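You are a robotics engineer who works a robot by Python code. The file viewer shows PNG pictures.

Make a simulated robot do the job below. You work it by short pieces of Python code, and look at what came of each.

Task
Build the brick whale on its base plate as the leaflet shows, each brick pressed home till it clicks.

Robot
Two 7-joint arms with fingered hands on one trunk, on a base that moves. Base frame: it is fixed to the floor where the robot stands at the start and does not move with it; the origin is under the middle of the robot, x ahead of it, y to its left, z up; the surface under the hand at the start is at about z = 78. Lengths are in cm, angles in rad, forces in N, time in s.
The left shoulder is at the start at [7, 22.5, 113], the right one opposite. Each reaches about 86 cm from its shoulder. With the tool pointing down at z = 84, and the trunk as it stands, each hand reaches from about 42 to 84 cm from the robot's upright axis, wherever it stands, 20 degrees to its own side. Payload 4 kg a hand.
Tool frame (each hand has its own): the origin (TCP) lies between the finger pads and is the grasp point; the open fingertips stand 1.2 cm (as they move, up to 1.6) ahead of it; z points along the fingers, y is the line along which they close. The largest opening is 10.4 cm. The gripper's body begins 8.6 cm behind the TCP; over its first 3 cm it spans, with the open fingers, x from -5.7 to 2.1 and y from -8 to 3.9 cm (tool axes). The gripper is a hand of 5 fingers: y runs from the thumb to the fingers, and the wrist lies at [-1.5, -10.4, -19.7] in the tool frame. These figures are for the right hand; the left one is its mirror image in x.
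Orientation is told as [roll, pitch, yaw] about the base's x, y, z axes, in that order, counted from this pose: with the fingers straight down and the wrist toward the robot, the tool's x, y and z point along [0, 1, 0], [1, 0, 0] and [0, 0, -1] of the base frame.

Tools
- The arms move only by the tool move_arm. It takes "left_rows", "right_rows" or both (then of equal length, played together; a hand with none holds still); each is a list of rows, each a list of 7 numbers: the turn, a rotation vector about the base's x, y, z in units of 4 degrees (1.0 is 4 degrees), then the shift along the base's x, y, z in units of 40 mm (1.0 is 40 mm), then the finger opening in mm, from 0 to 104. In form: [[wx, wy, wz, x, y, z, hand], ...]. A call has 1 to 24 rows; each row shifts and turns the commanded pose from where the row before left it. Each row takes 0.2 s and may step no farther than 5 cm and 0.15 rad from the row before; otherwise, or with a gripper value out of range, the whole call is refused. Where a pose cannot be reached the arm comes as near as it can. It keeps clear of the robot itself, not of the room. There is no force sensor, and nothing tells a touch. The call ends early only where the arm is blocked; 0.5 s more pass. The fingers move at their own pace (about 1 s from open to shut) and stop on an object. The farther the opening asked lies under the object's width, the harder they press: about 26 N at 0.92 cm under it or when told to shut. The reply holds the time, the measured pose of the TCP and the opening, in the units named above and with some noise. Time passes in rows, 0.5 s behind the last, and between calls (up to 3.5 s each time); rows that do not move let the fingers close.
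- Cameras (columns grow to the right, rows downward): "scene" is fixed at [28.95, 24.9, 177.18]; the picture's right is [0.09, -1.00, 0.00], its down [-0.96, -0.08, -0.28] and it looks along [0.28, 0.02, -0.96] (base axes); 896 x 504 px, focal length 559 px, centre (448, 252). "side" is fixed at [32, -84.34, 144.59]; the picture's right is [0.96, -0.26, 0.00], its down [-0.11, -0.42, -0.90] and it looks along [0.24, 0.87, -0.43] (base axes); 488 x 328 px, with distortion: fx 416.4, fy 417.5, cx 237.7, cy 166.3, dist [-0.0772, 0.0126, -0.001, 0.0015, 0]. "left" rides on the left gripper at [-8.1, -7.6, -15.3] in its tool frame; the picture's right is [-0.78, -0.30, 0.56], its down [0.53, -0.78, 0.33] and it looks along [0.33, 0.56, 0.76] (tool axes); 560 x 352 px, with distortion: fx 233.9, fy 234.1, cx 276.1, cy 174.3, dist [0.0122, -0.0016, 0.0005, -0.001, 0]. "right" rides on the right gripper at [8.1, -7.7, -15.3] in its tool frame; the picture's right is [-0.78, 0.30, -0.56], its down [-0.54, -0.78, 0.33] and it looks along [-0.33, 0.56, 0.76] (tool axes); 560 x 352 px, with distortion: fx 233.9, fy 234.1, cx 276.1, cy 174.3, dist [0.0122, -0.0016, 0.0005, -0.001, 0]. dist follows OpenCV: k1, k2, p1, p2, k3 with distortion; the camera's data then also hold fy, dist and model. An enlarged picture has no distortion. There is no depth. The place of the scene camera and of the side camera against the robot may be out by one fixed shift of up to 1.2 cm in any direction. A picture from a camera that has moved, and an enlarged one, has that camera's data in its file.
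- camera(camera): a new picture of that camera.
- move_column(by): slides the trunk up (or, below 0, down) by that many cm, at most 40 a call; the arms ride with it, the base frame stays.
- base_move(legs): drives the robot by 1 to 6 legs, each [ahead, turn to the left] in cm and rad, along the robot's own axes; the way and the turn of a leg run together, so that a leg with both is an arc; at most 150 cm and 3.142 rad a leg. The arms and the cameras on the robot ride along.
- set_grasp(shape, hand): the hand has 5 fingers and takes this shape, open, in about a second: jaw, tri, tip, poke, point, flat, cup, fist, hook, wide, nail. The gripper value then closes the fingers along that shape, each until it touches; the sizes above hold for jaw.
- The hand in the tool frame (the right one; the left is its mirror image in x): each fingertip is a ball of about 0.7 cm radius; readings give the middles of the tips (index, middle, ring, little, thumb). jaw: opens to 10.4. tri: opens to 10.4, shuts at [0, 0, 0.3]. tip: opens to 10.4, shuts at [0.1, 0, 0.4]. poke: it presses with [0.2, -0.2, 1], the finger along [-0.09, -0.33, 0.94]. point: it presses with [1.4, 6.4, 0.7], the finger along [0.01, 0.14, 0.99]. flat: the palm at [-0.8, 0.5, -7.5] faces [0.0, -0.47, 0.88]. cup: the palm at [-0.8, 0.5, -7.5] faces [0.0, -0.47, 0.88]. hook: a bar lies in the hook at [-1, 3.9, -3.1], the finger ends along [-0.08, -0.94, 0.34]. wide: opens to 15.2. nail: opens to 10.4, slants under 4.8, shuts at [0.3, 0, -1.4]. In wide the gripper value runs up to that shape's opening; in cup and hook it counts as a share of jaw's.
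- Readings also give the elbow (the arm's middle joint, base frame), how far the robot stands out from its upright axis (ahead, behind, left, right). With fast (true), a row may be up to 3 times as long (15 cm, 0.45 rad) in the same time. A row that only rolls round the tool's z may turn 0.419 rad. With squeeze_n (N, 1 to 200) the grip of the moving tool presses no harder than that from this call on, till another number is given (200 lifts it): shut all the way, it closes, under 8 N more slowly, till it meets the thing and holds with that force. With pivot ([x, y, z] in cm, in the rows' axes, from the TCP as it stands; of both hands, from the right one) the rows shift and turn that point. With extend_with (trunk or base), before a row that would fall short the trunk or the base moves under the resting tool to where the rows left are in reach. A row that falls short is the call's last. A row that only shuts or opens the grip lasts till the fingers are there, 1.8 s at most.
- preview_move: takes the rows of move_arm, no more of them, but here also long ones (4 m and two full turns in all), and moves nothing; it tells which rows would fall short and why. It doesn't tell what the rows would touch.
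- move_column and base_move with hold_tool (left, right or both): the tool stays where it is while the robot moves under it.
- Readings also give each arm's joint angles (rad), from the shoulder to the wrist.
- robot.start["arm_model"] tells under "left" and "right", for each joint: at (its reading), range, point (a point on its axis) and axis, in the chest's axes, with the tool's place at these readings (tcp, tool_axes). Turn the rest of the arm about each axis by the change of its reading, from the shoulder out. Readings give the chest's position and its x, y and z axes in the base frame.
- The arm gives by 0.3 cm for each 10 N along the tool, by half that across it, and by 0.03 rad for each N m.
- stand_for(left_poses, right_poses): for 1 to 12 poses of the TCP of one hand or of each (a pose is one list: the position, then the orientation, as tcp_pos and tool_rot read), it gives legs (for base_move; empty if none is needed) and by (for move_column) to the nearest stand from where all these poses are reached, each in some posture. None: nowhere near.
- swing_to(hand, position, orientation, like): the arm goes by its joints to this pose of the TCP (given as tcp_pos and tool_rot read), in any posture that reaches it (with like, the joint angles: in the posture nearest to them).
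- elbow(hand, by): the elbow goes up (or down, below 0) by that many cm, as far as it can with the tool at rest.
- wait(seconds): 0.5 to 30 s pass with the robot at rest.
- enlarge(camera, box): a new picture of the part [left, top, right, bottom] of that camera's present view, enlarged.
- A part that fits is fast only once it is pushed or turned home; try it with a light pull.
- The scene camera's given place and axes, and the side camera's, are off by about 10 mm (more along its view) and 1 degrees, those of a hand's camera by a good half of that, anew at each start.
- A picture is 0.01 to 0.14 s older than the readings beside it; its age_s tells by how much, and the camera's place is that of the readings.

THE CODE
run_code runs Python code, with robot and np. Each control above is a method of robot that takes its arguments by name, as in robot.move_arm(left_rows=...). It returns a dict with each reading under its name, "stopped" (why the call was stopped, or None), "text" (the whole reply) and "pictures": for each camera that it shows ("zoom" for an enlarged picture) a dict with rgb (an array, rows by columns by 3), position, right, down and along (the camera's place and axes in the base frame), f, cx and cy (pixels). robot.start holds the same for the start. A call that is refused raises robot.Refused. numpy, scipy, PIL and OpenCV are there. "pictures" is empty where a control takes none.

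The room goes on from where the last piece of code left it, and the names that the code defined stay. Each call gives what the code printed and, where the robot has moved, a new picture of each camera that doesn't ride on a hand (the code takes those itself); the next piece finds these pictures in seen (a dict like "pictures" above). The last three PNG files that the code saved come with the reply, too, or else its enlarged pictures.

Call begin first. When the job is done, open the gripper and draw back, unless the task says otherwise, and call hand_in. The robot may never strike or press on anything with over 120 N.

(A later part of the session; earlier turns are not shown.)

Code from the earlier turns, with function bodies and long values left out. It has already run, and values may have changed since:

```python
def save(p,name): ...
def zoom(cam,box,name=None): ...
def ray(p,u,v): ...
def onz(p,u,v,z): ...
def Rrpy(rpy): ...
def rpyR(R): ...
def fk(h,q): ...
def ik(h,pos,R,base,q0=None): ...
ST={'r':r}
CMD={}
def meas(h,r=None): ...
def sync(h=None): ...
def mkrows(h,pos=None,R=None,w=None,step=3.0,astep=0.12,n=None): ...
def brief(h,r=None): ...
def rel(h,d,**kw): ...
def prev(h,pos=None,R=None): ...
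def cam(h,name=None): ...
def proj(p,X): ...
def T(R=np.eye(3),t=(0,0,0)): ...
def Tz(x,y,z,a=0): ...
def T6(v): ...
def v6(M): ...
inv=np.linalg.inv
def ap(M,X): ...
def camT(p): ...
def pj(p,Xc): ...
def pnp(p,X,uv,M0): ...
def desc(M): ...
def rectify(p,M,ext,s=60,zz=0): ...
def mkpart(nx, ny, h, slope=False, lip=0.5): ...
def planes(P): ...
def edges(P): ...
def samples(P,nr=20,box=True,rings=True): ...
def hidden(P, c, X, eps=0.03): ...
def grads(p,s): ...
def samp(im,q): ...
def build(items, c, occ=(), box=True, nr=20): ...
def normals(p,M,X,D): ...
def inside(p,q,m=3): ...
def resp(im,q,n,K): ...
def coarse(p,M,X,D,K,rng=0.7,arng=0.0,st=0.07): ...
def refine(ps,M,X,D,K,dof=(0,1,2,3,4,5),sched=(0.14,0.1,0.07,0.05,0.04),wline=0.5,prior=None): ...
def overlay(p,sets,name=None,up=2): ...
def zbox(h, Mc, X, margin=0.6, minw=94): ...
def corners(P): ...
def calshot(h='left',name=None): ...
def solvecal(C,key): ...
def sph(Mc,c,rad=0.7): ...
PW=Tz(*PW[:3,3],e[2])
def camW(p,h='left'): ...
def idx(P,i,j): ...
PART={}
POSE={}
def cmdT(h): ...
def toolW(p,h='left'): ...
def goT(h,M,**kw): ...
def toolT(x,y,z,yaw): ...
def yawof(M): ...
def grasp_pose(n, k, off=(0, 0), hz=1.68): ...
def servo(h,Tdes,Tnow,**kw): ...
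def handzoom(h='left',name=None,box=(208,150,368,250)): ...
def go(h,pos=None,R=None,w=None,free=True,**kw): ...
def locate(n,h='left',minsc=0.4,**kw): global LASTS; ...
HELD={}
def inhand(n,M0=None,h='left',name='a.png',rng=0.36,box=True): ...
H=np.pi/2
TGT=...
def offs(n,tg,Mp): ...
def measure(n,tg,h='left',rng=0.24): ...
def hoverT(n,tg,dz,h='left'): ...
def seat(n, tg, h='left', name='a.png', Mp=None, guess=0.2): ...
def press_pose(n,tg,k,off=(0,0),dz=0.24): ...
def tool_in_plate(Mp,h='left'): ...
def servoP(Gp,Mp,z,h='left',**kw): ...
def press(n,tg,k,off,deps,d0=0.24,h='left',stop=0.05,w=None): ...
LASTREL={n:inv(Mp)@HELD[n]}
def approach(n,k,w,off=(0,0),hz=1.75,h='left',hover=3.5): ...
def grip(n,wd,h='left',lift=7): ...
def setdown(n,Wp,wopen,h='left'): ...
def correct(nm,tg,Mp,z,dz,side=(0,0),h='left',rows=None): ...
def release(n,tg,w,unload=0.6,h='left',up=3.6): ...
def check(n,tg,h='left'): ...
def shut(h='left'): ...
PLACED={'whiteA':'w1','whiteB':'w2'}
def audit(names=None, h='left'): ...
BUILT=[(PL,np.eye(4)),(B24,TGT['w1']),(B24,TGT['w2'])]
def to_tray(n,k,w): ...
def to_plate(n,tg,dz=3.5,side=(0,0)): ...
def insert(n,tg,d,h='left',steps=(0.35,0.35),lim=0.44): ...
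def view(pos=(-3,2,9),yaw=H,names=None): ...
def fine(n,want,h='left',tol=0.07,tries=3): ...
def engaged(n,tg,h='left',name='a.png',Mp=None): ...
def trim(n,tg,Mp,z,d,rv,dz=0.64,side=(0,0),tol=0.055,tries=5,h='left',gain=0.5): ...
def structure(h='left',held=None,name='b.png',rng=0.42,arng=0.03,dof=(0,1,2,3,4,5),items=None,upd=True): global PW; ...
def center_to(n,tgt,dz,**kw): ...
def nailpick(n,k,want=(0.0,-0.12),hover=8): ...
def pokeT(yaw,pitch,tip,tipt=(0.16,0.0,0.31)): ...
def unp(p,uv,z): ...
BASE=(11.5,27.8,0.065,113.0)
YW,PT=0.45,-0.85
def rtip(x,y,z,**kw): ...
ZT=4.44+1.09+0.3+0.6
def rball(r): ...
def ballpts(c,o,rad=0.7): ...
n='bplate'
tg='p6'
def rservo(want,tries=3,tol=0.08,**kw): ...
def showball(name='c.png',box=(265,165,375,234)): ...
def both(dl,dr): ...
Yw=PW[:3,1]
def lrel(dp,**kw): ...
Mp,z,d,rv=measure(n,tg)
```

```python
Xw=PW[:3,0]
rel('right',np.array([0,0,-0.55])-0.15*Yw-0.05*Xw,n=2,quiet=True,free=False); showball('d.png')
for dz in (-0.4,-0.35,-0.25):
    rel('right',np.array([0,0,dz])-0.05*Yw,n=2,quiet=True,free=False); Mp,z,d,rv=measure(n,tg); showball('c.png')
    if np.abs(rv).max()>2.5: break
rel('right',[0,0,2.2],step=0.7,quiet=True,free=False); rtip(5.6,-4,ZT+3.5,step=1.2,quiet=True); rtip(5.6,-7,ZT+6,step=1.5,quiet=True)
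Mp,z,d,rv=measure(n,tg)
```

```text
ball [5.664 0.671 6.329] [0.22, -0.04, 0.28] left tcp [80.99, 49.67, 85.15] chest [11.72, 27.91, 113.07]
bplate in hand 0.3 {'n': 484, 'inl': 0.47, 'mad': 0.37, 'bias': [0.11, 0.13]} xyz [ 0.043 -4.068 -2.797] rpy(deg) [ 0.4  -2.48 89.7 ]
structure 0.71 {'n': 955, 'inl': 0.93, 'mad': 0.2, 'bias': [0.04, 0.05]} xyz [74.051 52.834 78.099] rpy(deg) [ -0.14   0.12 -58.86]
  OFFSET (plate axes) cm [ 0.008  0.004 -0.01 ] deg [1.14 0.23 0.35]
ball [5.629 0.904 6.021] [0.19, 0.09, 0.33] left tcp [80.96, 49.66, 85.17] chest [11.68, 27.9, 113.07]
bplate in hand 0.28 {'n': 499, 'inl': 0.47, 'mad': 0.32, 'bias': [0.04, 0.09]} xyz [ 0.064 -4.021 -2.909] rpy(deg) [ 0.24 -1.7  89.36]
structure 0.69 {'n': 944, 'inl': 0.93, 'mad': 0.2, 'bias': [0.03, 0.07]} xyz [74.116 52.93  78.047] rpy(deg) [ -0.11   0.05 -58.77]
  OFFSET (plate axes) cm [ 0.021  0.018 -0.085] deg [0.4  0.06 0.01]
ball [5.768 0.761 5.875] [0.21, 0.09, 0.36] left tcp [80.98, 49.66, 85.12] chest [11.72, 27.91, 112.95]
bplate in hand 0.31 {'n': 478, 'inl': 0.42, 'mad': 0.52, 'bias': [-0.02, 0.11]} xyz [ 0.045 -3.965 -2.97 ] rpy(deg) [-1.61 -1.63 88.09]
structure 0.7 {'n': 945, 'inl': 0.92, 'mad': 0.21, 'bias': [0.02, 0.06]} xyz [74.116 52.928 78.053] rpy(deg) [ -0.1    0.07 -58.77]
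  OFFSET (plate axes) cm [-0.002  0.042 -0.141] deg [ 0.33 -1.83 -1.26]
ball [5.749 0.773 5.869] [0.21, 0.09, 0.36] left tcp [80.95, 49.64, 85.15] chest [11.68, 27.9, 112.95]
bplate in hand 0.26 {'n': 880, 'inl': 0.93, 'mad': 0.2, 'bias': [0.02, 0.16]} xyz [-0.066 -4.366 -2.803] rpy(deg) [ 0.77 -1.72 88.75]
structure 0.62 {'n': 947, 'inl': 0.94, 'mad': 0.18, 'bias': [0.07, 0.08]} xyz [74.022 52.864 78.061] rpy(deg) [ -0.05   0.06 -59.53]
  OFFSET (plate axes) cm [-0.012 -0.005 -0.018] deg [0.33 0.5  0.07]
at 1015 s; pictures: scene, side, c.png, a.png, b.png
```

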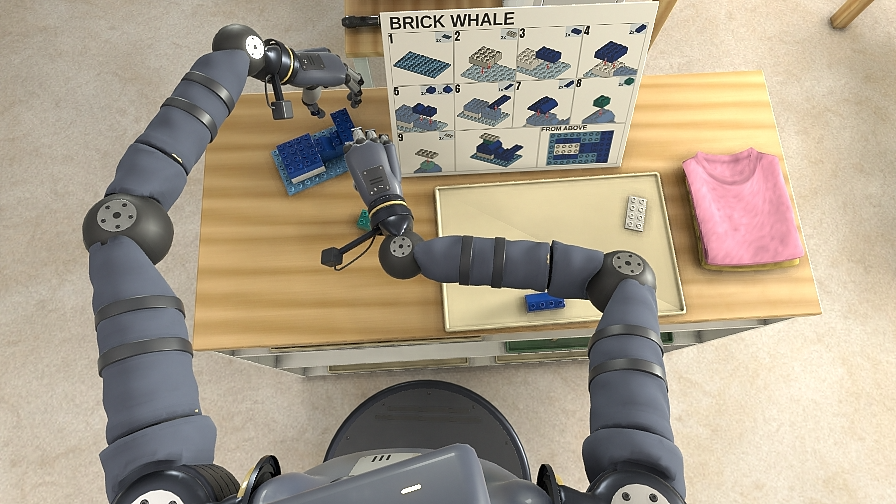

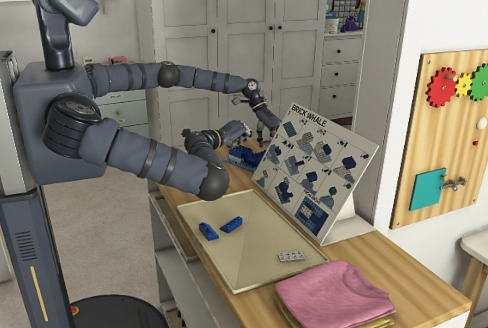

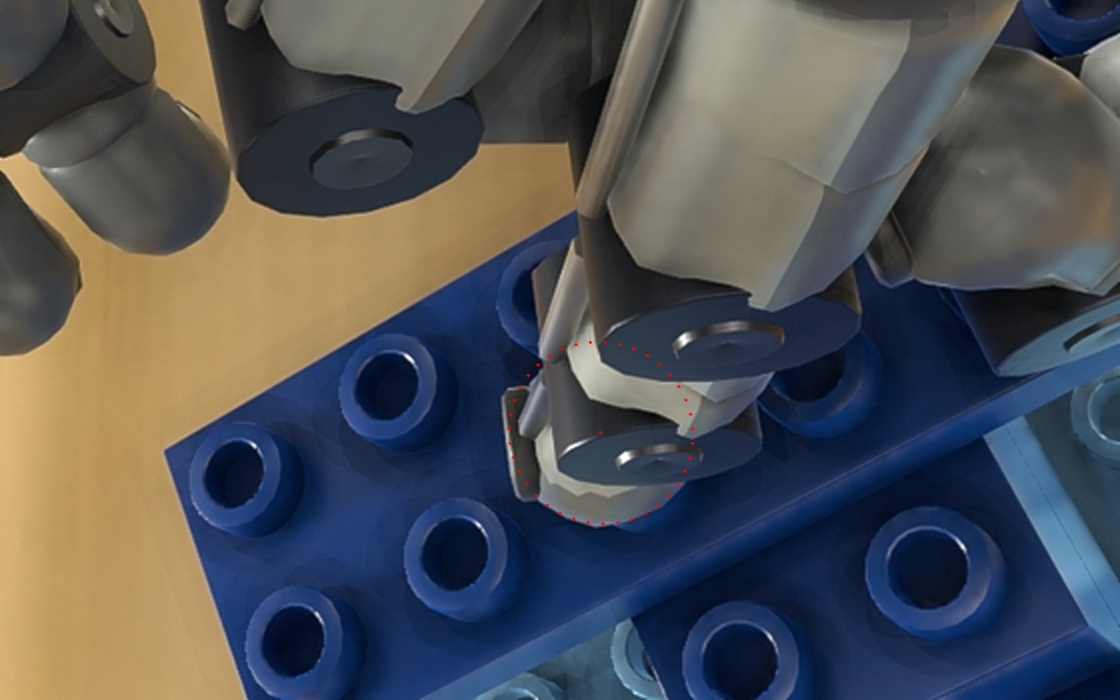

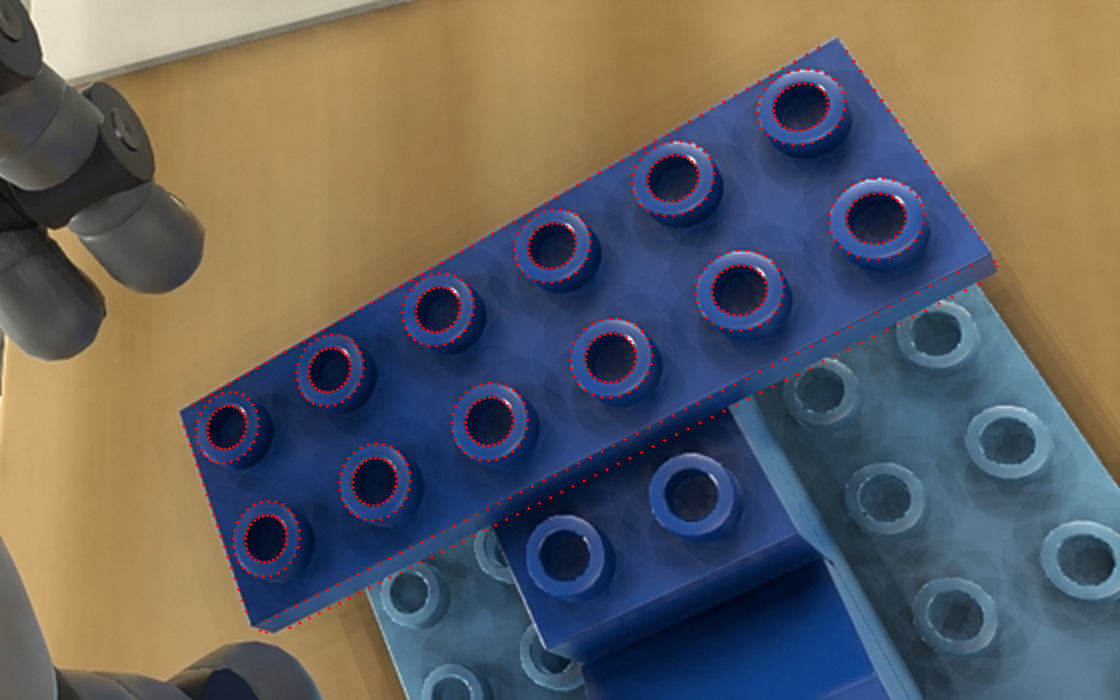

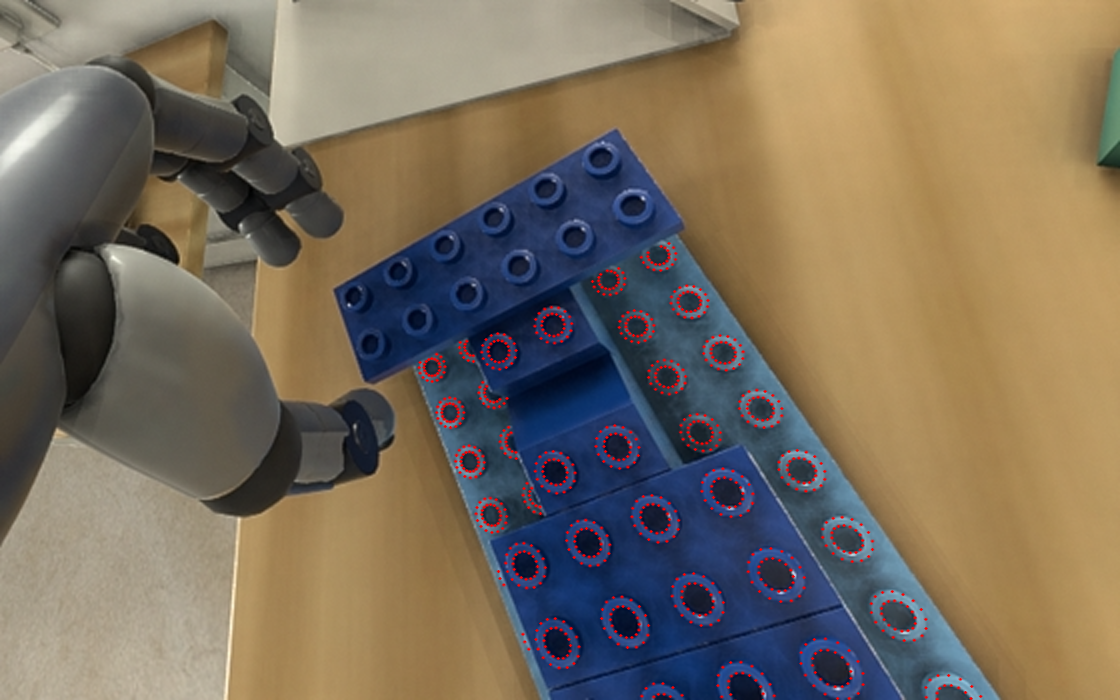

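```python
PLACED[n]=tg; BUILT.append((PART[n],TGT[tg]))
goT('right',pokeT(YW,PT,[68,36,97]),step=2.5,quiet=True); goT('right',pokeT(0.3,-0.7,[69,10,102]),step=3,quiet=True); goT('right',pokeT(0.0,-0.6,[66,-25,104]),step=3); print(ST['r']['right_elbow'])
out=view(pos=(-3,2,10))
for nm in ('slopeA','slopeB'):
    for k in (0,2):
        G=grasp_pose(nm,k,hz=1.27); best=None
        for q0 in ([1.3,0.42,-1.58,1.24,1.98,-1.08,-1.23],[1.22,0.39,-1.54,1.68,0.69,-1.13,1.03]):
            q,e=ik('left',G[:3,3],G[:3,:3],BASE,q0); print(nm,k,round(rpyR(G[:3,:3])[2],2),q.round(2),round(e,2))
for k in (-1,1):
    G=grasp_pose('wplate',k,hz=-0.6); q,e=ik('left',G[:3,3],G[:3,:3],BASE,[1.3,0.1,-1.58,1.0,1.98,-1.08,-1.0]); print('wplate',k,round(rpyR(G[:3,:3])[2],2),q.round(2),round(e,2))
```

```text
right tcp [65.75, -25.24, 104.21] rot [0.006, -0.601, -0.005] w 0.01 | cmd [ 65.82 -25.16 104.26] [ 0.  -0.6  0. ] q [ 1.08  1.89 -1.17  1.86  1.45 -0.23  0.26] stop None
[15.13, -26.54, 117.87]
plate 0.83 {'n': 457, 'inl': 0.92, 'mad': 0.21, 'bias': [-0.05, 0.2]} xyz [73.943 52.813 78.17 ] rpy(deg) [  0.4   -0.09 -59.65]
   whiteA w1 d [ 8.509 -8.673 20.089] deg [ 37.63 -19.06  82.32] 10 0.83
   whiteB w2 d [-0.016  0.005  0.016] deg [-0.57  0.03  0.04] 117 0.97
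   blueA b3 d [-3.682 -1.705 12.958] deg [ -10.18 -159.72  -21.45] 38 0.43
   blueB b4a d [-0.002  0.022  0.011] deg [-0.33  0.14  0.18] 448 0.63
   blueC b4b d [-0.019  0.032 -0.011] deg [-0.13  0.42  0.12] 594 0.92
   slope2 s5 d [-0.008  0.022 -0.023] deg [-0.62  0.21  0.04] 217 0.95
   blue22 b5 d [-0.01   0.02  -0.021] deg [-0.46  0.05 -0.  ] 170 0.91
   bplate p6 d [-0.008  0.041 -0.008] deg [-0.23  0.97  0.16] 898 0.94
slopeA 0 -2.51 [ 1.3  -0.32 -1.59  0.68  2.01 -1.43 -1.65] 0.0
slopeA 0 -2.51 [ 1.24 -0.33 -1.45  0.68  1.84 -1.49 -1.63] 0.0
slopeA 2 0.63 [ 1.12 -0.35 -1.57  1.27  0.56 -1.9   2.07] 1.17
slopeA 2 0.63 [ 1.12 -0.35 -1.57  1.27  0.56 -1.9   2.07] 1.17
slopeB 0 1.78 [ 1.22 -0.35 -1.59  1.24  1.31 -1.96 -2.95] 6.44
slopeB 0 1.78 [ 1.17 -0.35 -1.52  1.11  1.2  -1.96  2.95] 8.35
slopeB 2 -1.36 [ 1.16  0.02 -1.58  1.64  1.01 -0.95  0.24] 0.0
slopeB 2 -1.36 [ 1.22  0.02 -1.64  1.64  1.04 -0.9   0.28] 0.0
wplate -1 1.45 [ 1.22 -0.35 -1.57  1.    0.92 -1.41  2.69] 18.92
wplate 1 -1.69 [ 1.2  -0.35 -1.57  0.74  1.71 -0.63 -0.85] 9.11
at 1026 s; pictures: scene, side, a.png
```

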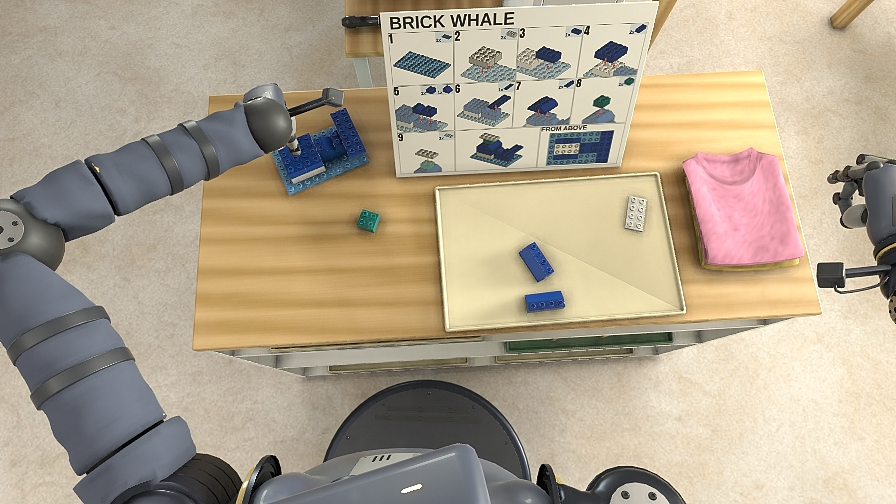

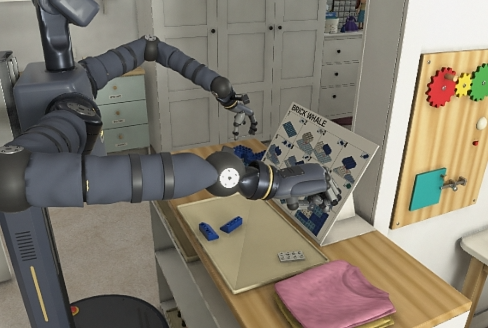

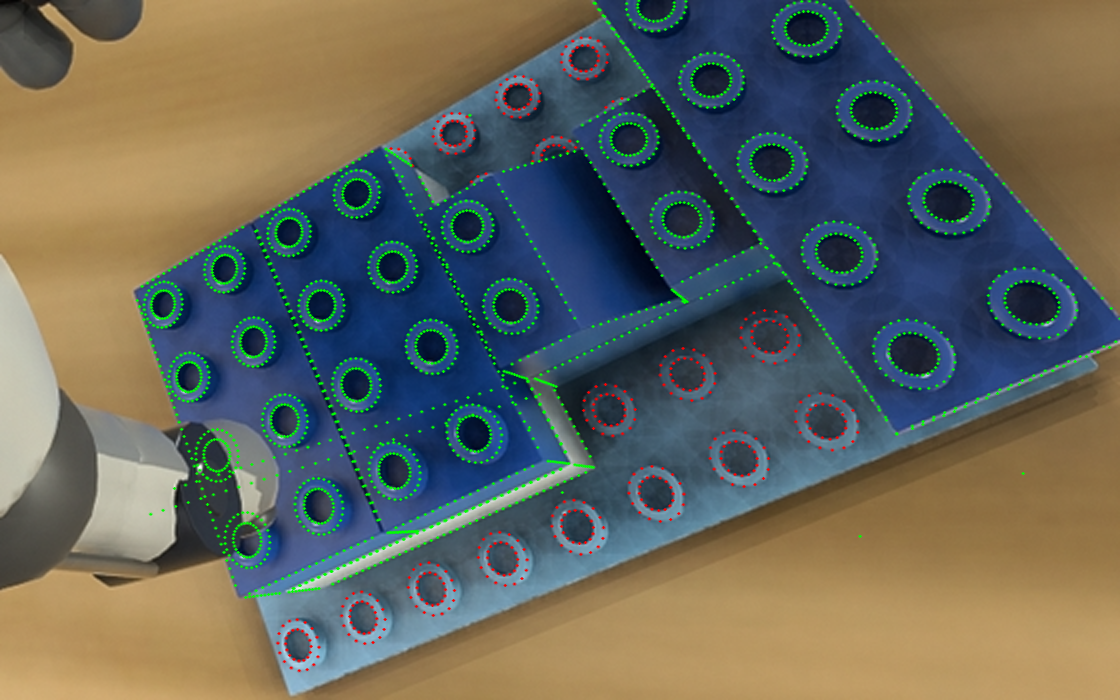

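```python
tests=[('slopeA0',grasp_pose('slopeA',0,hz=1.27)),('slopeB2',grasp_pose('slopeB',2,hz=1.27)),('wplate1',grasp_pose('wplate',1,hz=-0.6)),
 ('s7 place',PW@toolT(-4.8,0,5.7,H)),('s7 press',PW@toolT(-4.8,0,7.8,0)),('p9 H',PW@toolT(-3.2,0,8.5,H)),('p9 0',PW@toolT(-3.2,0,9.5,0))]
for b in ((13.7,7.2,0,113),(13.3,12,0,113),(13.3,12,-0.1,113),(13,15,-0.15,113)):
    print(b)
    for nm,G in tests:
        q,e=ik('left',G[:3,3],G[:3,:3],b,[1.3,0.42,-1.58,1.24,1.5,-1.08,0]); print('   ',nm,round(rpyR(G[:3,:3])[2],2),q.round(2),round(e,2))
```

```text
(13.7, 7.2, 0, 113)
    slopeA0 -2.51 [ 1.18  0.45 -1.43  1.5   1.87 -1.47 -1.52] 0.0
    slopeB2 -1.36 [ 1.13  0.75 -1.57  2.18  1.07 -0.86  0.1 ] 0.0
    wplate1 -1.69 [ 1.19  0.01 -1.41  0.97  1.67 -1.03 -0.91] 0.0
    s7 place 0.53 [ 1.31  1.26 -1.52  1.56  0.92 -0.98  1.07] 0.0
    s7 press -1.04 [ 1.21  1.04 -1.16  0.82  2.   -1.37 -1.37] 0.0
    p9 H 0.53 [ 1.36  1.24 -1.51  1.58  0.94 -1.06  1.06] 0.0
    p9 0 -1.04 [ 1.25  1.03 -1.17  0.86  1.99 -1.37 -1.31] 0.0
(13.3, 12, 0, 113)
    slopeA0 -2.51 [ 1.17  0.31 -1.41  1.41  1.84 -1.47 -1.48] 0.0
    slopeB2 -1.36 [ 1.12  0.59 -1.56  2.1   1.01 -0.92  0.19] 0.0
    wplate1 -1.69 [ 1.22 -0.17 -1.45  0.74  1.73 -1.01 -0.97] 0.0
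    s7 place 0.53 [ 1.3   1.2  -1.51  1.65  0.85 -1.08  1.19] 0.0
    s7 press -1.04 [ 1.2   1.07 -1.19  1.02  1.99 -1.26 -1.22] 0.0
    p9 H 0.53 [ 1.34  1.18 -1.47  1.66  0.88 -1.16  1.18] 0.0
    p9 0 -1.04 [ 1.24  1.05 -1.19  1.04  1.97 -1.28 -1.17] 0.0
(13.3, 12, -0.1, 113)
    slopeA0 -2.51 [ 1.17  0.46 -1.41  1.52  1.85 -1.42 -1.44] 0.0
    slopeB2 -1.36 [ 1.1   0.71 -1.55  2.18  0.95 -0.91  0.27] 0.0
    wplate1 -1.69 [ 1.2   0.01 -1.41  0.94  1.65 -0.99 -0.84] 0.0
    s7 place 0.53 [ 1.31  1.37 -1.56  1.72  0.86 -1.04  1.23] 0.0
    s7 press -1.04 [ 1.17  1.25 -1.24  1.11  2.09 -1.21 -1.24] 0.0
    p9 H 0.53 [ 1.37  1.35 -1.53  1.73  0.89 -1.12  1.21] 0.0
    p9 0 -1.04 [ 1.21  1.24 -1.24  1.14  2.06 -1.22 -1.18] 0.0
(13, 15, -0.15, 113)
    slopeA0 -2.51 [ 1.16  0.45 -1.39  1.51  1.84 -1.4  -1.4 ] 0.0
    slopeB2 -1.36 [ 1.1   0.67 -1.55  2.17  0.91 -0.93  0.35] 0.0
    wplate1 -1.69 [ 1.21 -0.01 -1.41  0.88  1.65 -0.98 -0.83] 0.0
    s7 place 0.53 [ 1.25  1.41 -1.5   1.79  0.82 -1.09  1.31] 0.0
    s7 press -1.04 [ 1.19  1.34 -1.31  1.24  2.12 -1.12 -1.17] 0.0
    p9 H 0.53 [ 1.31  1.38 -1.48  1.81  0.86 -1.18  1.28] 0.0
    p9 0 -1.04 [ 1.22  1.32 -1.3   1.26  2.08 -1.14 -1.11] 0.0
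at 1026 s; pictures: none, as the robot has not moved
```

```python
c=CMD['left'][0].copy(); c[2]=96; go('left',c,quiet=True); go('left',[58,46,100],-0.2)
go('right',[56,-18,109],Rrpy([0,-0.4,0.0]))
r=robot.base_move(legs=[[0,0.98],[-16.8,0],[0,-1.12]]); ST['r']=r; print(r['robot x, y, heading'],r['stopped'])
x,y,hd=r['robot x, y, heading']
r=robot.base_move(legs=[[0,-0.1-hd],[float((13.2-x)/np.cos(0.1)),0]]); ST['r']=r; print(r['text'])
ST['r']=robot.wait(seconds=0.5); sync(); print(CMD); x,y,hd=ST['r']['robot x, y, heading']; BASE=(x+0.15,y+0.1,hd,113.0)
```

```text
left tcp [57.79, 46.4, 99.93] rot [0.006, -0.003, -0.203] w 6.88 | cmd [ 58.  46. 100.] [ 0.   0.  -0.2] q [ 2.16  0.93 -2.    2.25  1.28 -1.08  1.15] stop None
right tcp [55.79, -18.09, 108.97] rot [-0.004, -0.404, -0.003] w 0.01 | cmd [ 56. -18. 109.] [ 0.  -0.4  0. ] q [ 1.11  2.14 -0.95  2.19  1.58 -0.59  0.36] stop None
[3.89, 12.04, -0.046] None
clock: 1039.2
left_tcp_pos: [61.17, 22.41, 100.03]
left_tool_rot: [0.005, 0.0, -0.363]
left_width: 6.88
left_shape: tri
left_fingertips: [[-0.87, 4.24, 0.37], [0.93, 4.18, 0.44], [2.53, -0.68, -5.61], [3.75, -0.81, -6.22], [0.05, -4.31, 0.31]]
left_joint angles: [2.161, 0.929, -1.997, 2.244, 1.292, -1.084, 1.145]
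left_elbow: [42.51, 56.65, 123.87]
right_tcp_pos: [48.71, -40.81, 109.2]
right_tool_rot: [0.005, -0.403, -0.167]
right_width: 0.01
right_shape: poke
right_fingertips: [[0.26, 0.02, 0.28], [-0.99, -0.39, -4.75], [-2.45, -0.75, -5.43], [-3.73, -0.77, -6.16], [0.55, -0.28, -4.18]]
right_joint angles: [1.108, 2.14, -0.948, 2.185, 1.595, -0.593, 0.354]
right_elbow: [0.55, -38.61, 121.11]
trunk travel left (down, up): [-62.4, 31.6]
robot x, y, heading: [12.77, 11.9, -0.094]
stands out: [54.3, 27.0, 55.1, 58.2]
chest position: [12.48, 11.63, 112.8]
chest axes: [[0.9952, -0.0982, 0.0025], [0.0982, 0.9952, 0.0001], [-0.0025, 0.0001, 1.0]]
{'left': (array([ 61.25,  22.48, 100.04]), array([[ 0.355,  0.935,  0.001],
       [ 0.935, -0.355,  0.004],
       [ 0.004, -0.   , -1.   ]])), 'right': (array([ 48.84, -41.02, 109.08]), array([[ 0.164,  0.908,  0.385],
       [ 0.986, -0.152, -0.062],
       [ 0.003,  0.39 , -0.921]]))}
at 1040 s; pictures: scene, side
```

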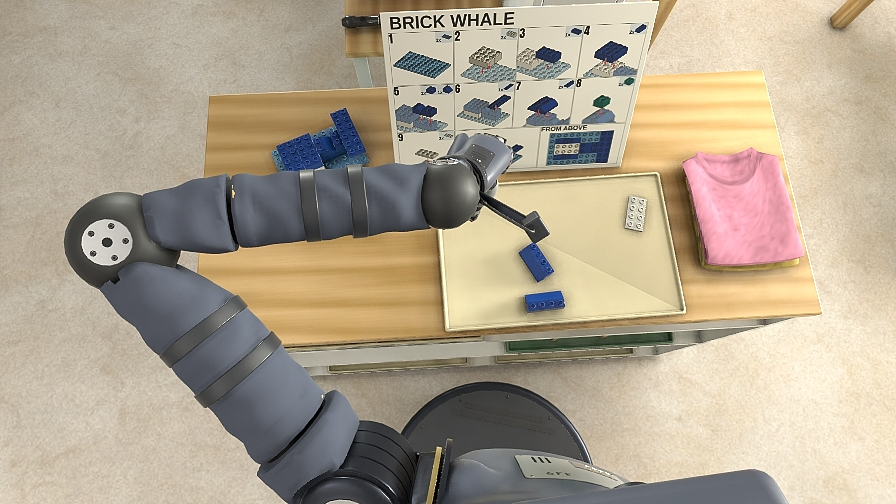

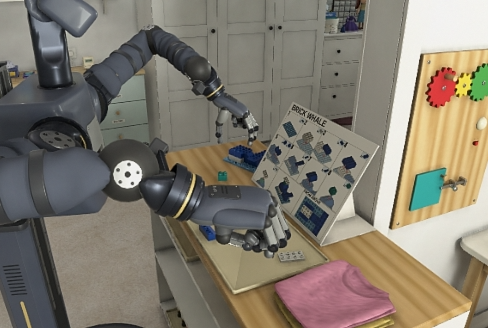

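```python
go('left',[53,13,88],-1.3,w=80); robot.wait(seconds=0.5)
cam('left','c.png')
POSE['slopeB']=locate('slopeB',rng=1.0,arng=0.12,name='a.png',box=True)[0]
POSE['slopeA']=locate('slopeA',rng=0.8,arng=0.09,name='b.png',box=True)[0]
```

```text
left tcp [52.82, 12.94, 87.77] rot [0.0, -0.004, -1.301] w 7.93 | cmd [53. 13. 88.] [ 0.   0.  -1.3] q [ 1.88  0.75 -2.1   2.24  1.29 -0.56  0.41] stop None
slopeB 0.8 {'n': 371, 'inl': 0.9, 'mad': 0.19, 'bias': [-0.13, 0.36]} xyz [50.284  9.641 78.317] rpy(deg) [  0.     0.   102.26]
slopeA 0.72 {'n': 333, 'inl': 0.84, 'mad': 0.3, 'bias': [-0.06, 0.13]} xyz [57.204 11.39  78.254] rpy(deg) [  -0.      0.   -144.13]
at 1042 s; pictures: scene, side, c.png, a.png, b.png
```

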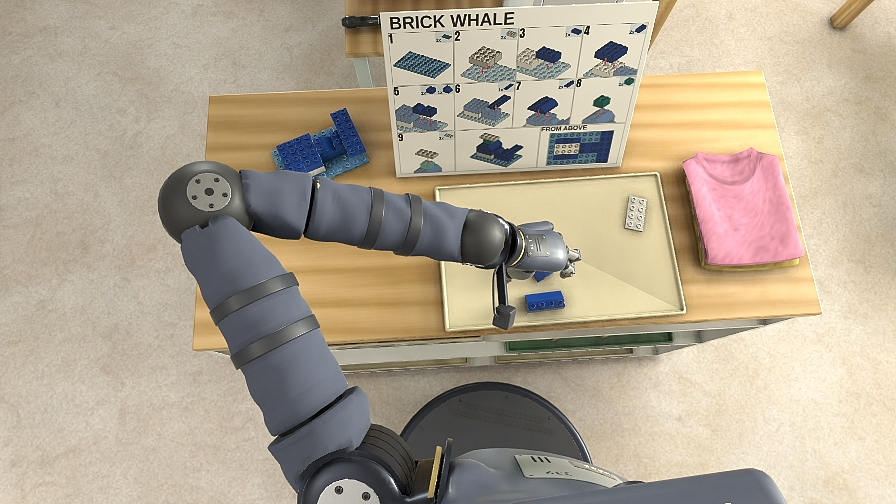

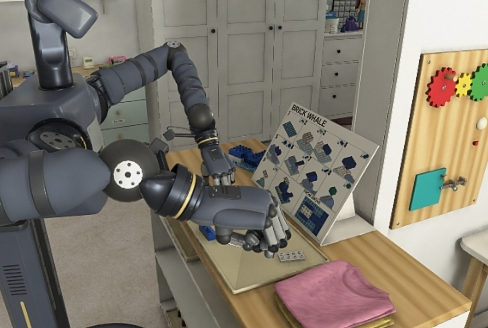

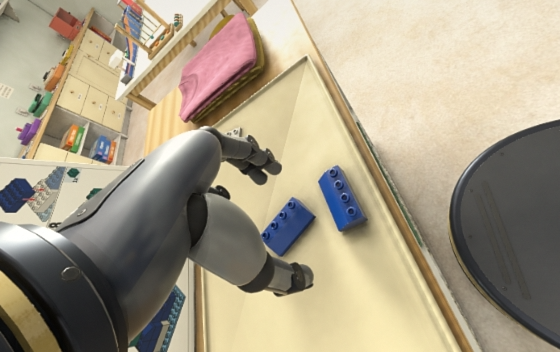

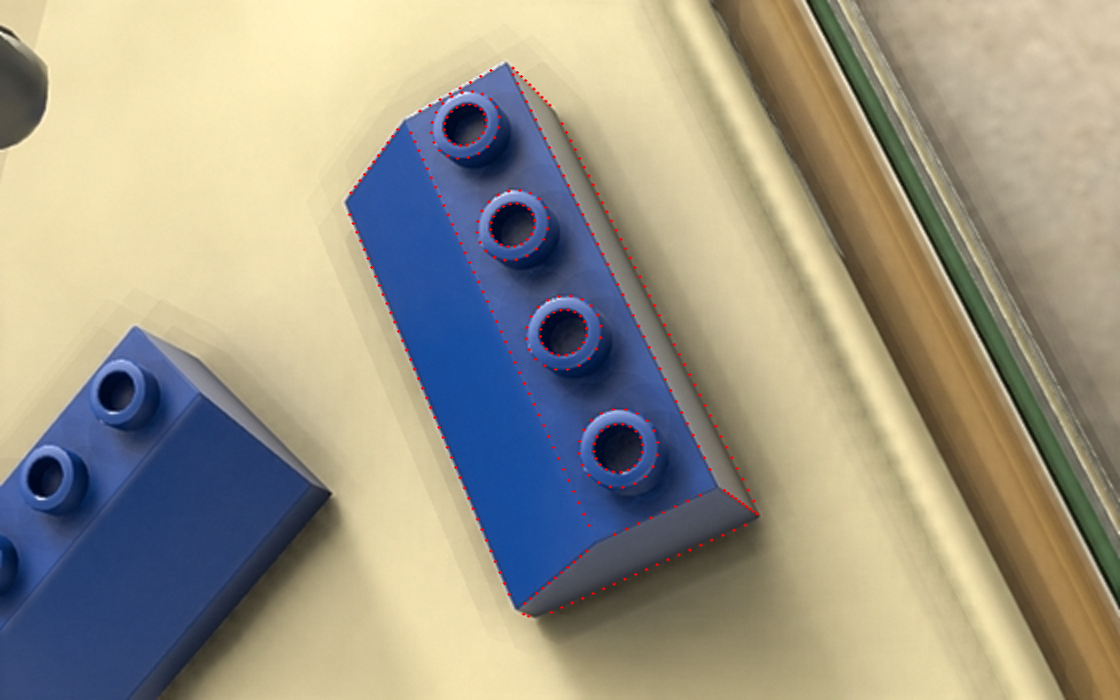

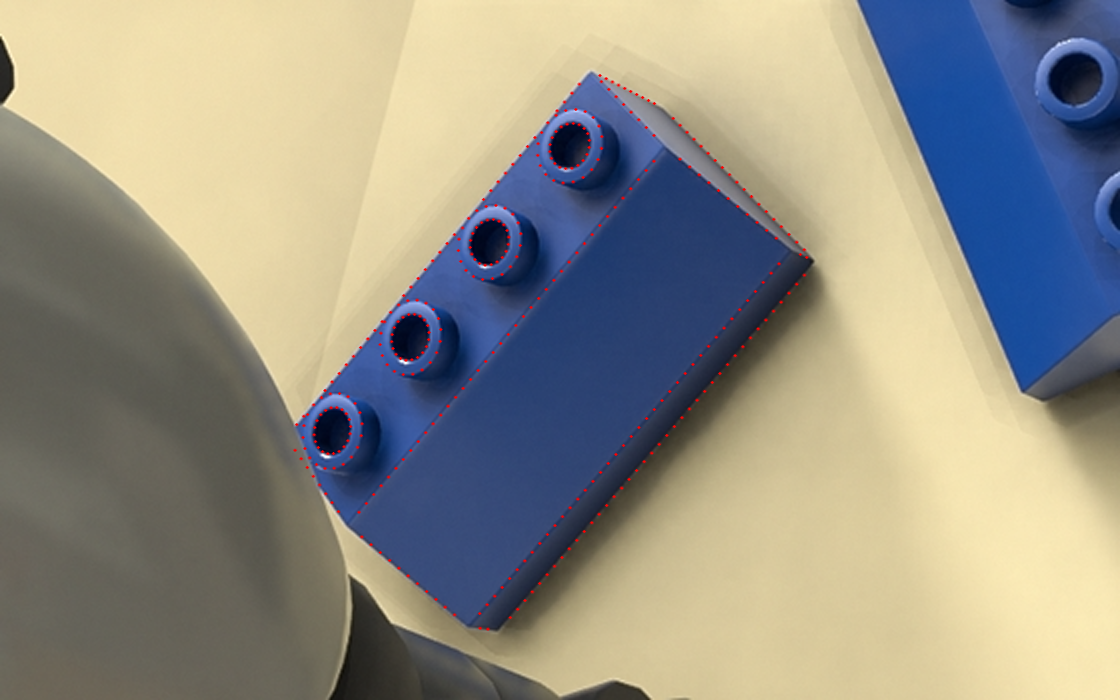

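```python
n='slopeB'; tg='s7a'
approach(n,2,80,off=(0,0.25),hz=1.35)
fine(n,(0.15,0.25,-1.35),tol=0.08,tries=3)
grip(n,64)
```

```text
yaw [ 0.     0.    -1.357]
slopeB 0.78 {'n': 151, 'inl': 0.91, 'mad': 0.23, 'bias': [0.03, 0.19]} xyz [50.228  9.706 78.403] rpy(deg) [  0.     0.   102.27]
slopeB 0.7 {'n': 140, 'inl': 0.79, 'mad': 0.29, 'bias': [0.02, 0.33]} xyz [50.277  9.715 78.357] rpy(deg) [  0.    -0.   102.28]
left tcp [50.14, 9.45, 79.73] rot [0.0, -0.002, -1.359] w 7.93 | cmd [50.02  9.44 79.77] [ 0.    -0.002 -1.355] q [ 1.58  0.62 -2.08  2.17  0.87 -0.57  0.62] stop None
slopeB in hand 0.67 {'n': 395, 'inl': 0.78, 'mad': 0.36, 'bias': [-0.06, 0.2]} xyz [-0.081  0.219 -1.306] rpy(deg) [ -0.27   0.13 179.98]
slopeB in hand 0.66 {'n': 396, 'inl': 0.79, 'mad': 0.37, 'bias': [-0.12, 0.18]} xyz [-0.077  0.221 -1.312] rpy(deg) [ -0.26   0.15 179.95]
slopeB in hand 0.65 {'n': 398, 'inl': 0.78, 'mad': 0.37, 'bias': [-0.08, 0.2]} xyz [ 0.051  0.193 -1.299] rpy(deg) [ -0.25   0.11 179.97]
slopeB in hand 0.66 {'n': 400, 'inl': 0.79, 'mad': 0.4, 'bias': [-0.1, 0.12]} xyz [ 0.154  0.27  -1.292] rpy(deg) [ -0.25   0.1  179.94]
5.44 [[-0.82, 3.56, 0.42], [0.88, 3.59, 0.42], [2.5, -0.65, -6.01], [3.57, -0.67, -6.49], [0.0, -3.65, 0.29]]
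left tcp [50.03, 9.88, 86.64] rot [0.0, -0.002, -1.359] w 5.62 | cmd [49.88  9.71 86.85] [ 0.    -0.002 -1.355] q [ 1.79  0.65 -2.06  2.26  1.12 -0.59  0.57] stop None
slopeB in hand 0.65 {'n': 375, 'inl': 0.74, 'mad': 0.37, 'bias': [-0.0, 0.26]} xyz [ 0.062  0.325 -1.296] rpy(deg) [ -0.12   0.26 179.02]
at 1055 s; pictures: scene, side, a.png, b.png, c.png
```

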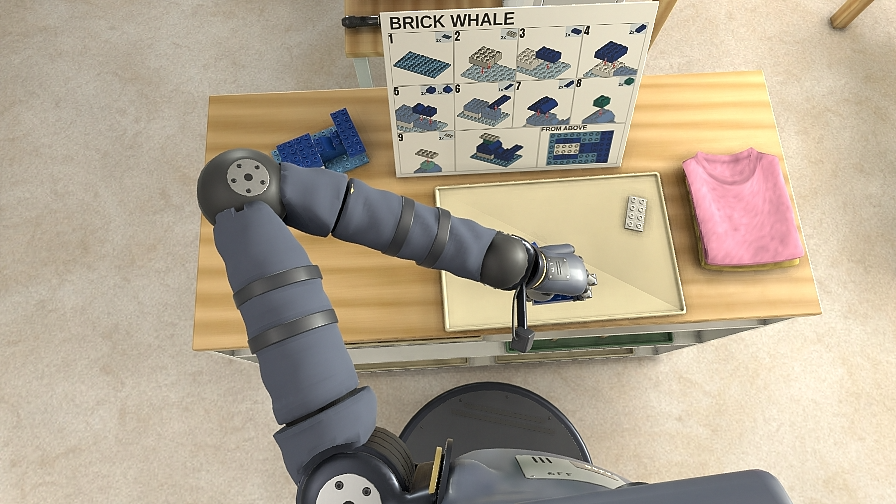

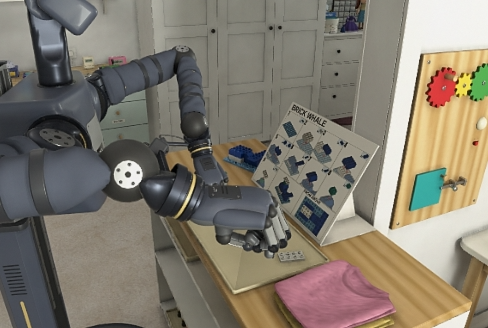

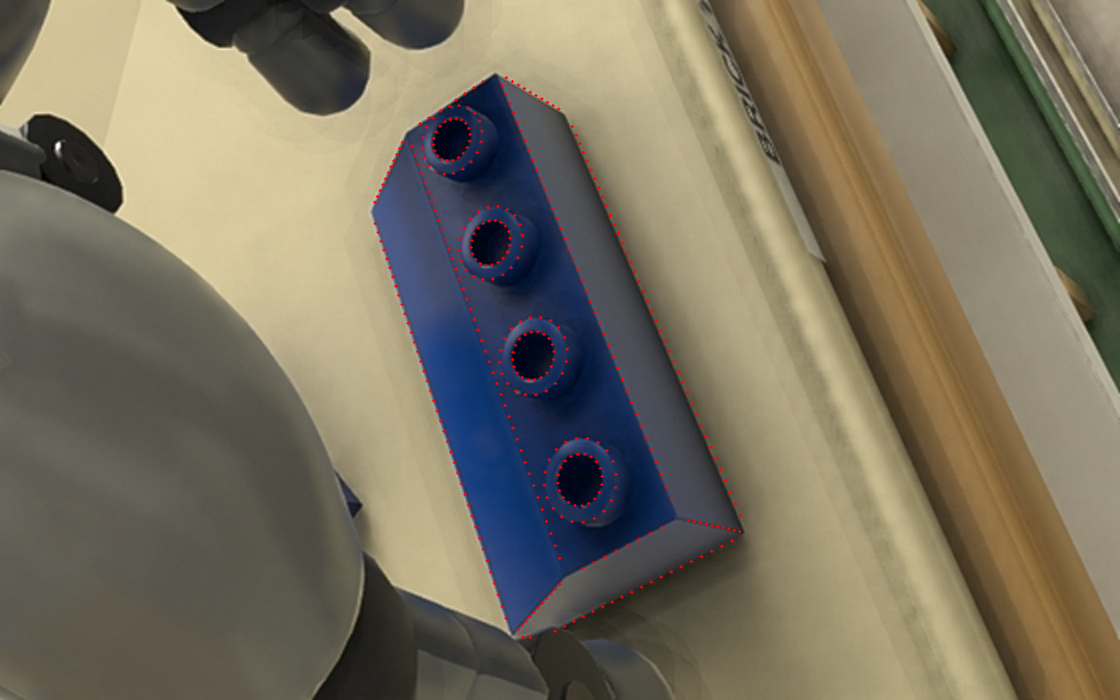

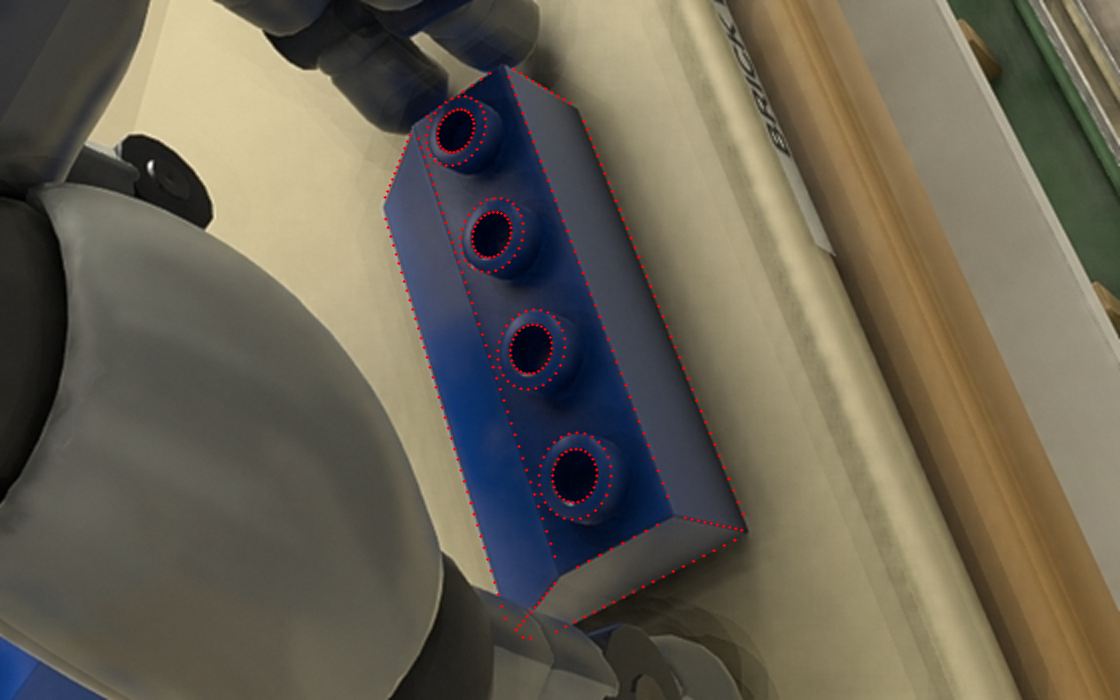

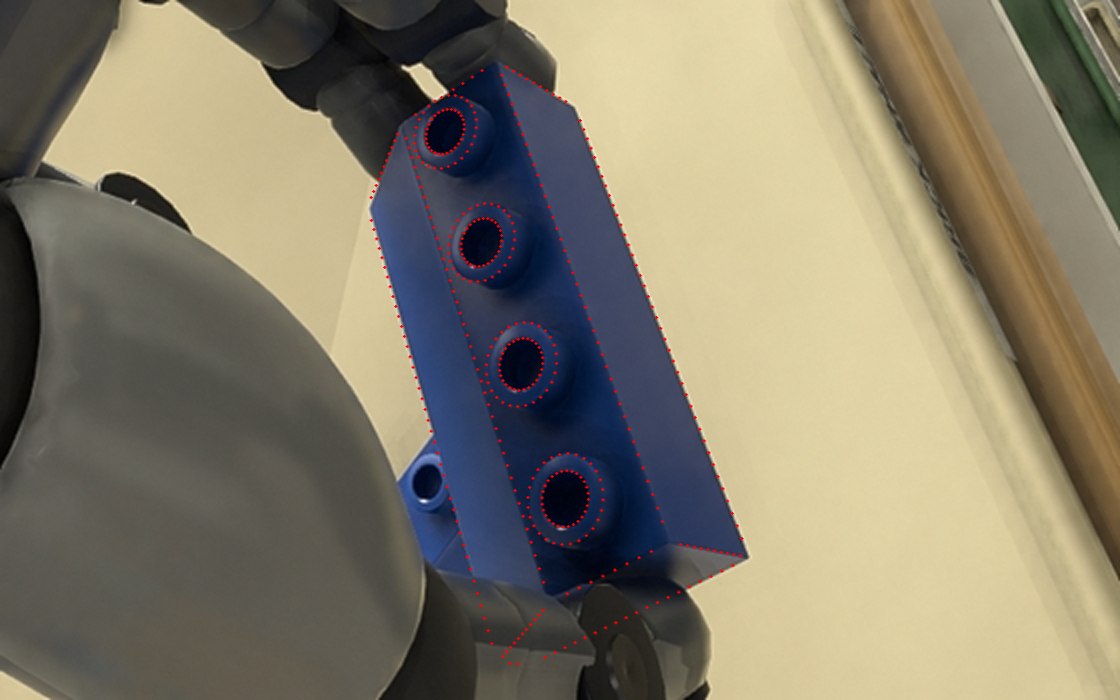

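```python
Mp,z,d,rv=to_plate(n,tg,dz=3.0)
correct(n,tg,Mp,z,1.3); Mp,z,d,rv=measure(n,tg)
correct(n,tg,Mp,z,0.8); Mp,z,d,rv=measure(n,tg)
Mp,z,d,rv=trim(n,tg,Mp,z,d,rv,dz=0.64)
```

```text
[71.709 56.697 86.752] [-0.002  0.005  0.549]
left tcp [71.5, 56.7, 86.45] rot [-0.002, 0.005, 0.548] w 5.64 | cmd [71.71 56.7  86.75] [-0.002  0.005  0.549] q [ 1.87  1.34 -2.13  1.71  0.97 -1.01  1.27] stop None
slopeB in hand 0.72 {'n': 377, 'inl': 0.69, 'mad': 0.31, 'bias': [0.11, 0.13]} xyz [ 0.069  0.321 -1.312] rpy(deg) [ -0.05   0.32 179.1 ]
structure 0.92 {'n': 1278, 'inl': 0.91, 'mad': 0.19, 'bias': [0.06, 0.09]} xyz [73.924 52.894 78.08 ] rpy(deg) [ -0.1   0.  -59.5]
  OFFSET (plate axes) cm [-0.038 -0.032  2.845] deg [ 0.17 -0.12 -0.  ]
slopeB in hand 0.72 {'n': 366, 'inl': 0.69, 'mad': 0.3, 'bias': [0.11, 0.11]} xyz [ 0.056  0.313 -1.3  ] rpy(deg) [ -0.06   0.18 179.17]
structure 0.91 {'n': 1174, 'inl': 0.93, 'mad': 0.2, 'bias': [0.05, 0.08]} xyz [74.02  52.871 78.044] rpy(deg) [  0.04  -0.01 -59.63]
  OFFSET (plate axes) cm [0.089 0.019 1.339] deg [ 0.02 -0.11  0.07]
slopeB in hand 0.73 {'n': 375, 'inl': 0.72, 'mad': 0.28, 'bias': [0.08, 0.11]} xyz [ 0.062  0.317 -1.306] rpy(deg) [ -0.02   0.26 179.15]
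structure 0.9 {'n': 1166, 'inl': 0.91, 'mad': 0.2, 'bias': [0.02, 0.11]} xyz [73.898 52.828 78.083] rpy(deg) [ -0.09  -0.02 -59.6 ]
  OFFSET (plate axes) cm [-0.011  0.042  0.839] deg [-0.38  0.08  0.05]
slopeB in hand 0.71 {'n': 372, 'inl': 0.72, 'mad': 0.29, 'bias': [0.07, 0.13]} xyz [ 0.063  0.319 -1.292] rpy(deg) [ -0.08   0.38 179.25]
structure 0.9 {'n': 1155, 'inl': 0.91, 'mad': 0.19, 'bias': [0.05, 0.11]} xyz [73.987 52.932 78.068] rpy(deg) [ -0.05   0.09 -59.52]
  OFFSET (plate axes) cm [-0.003  0.052  0.645] deg [-0.25  0.11  0.14]
at 1066 s; pictures: scene, side, a.png, b.png
```

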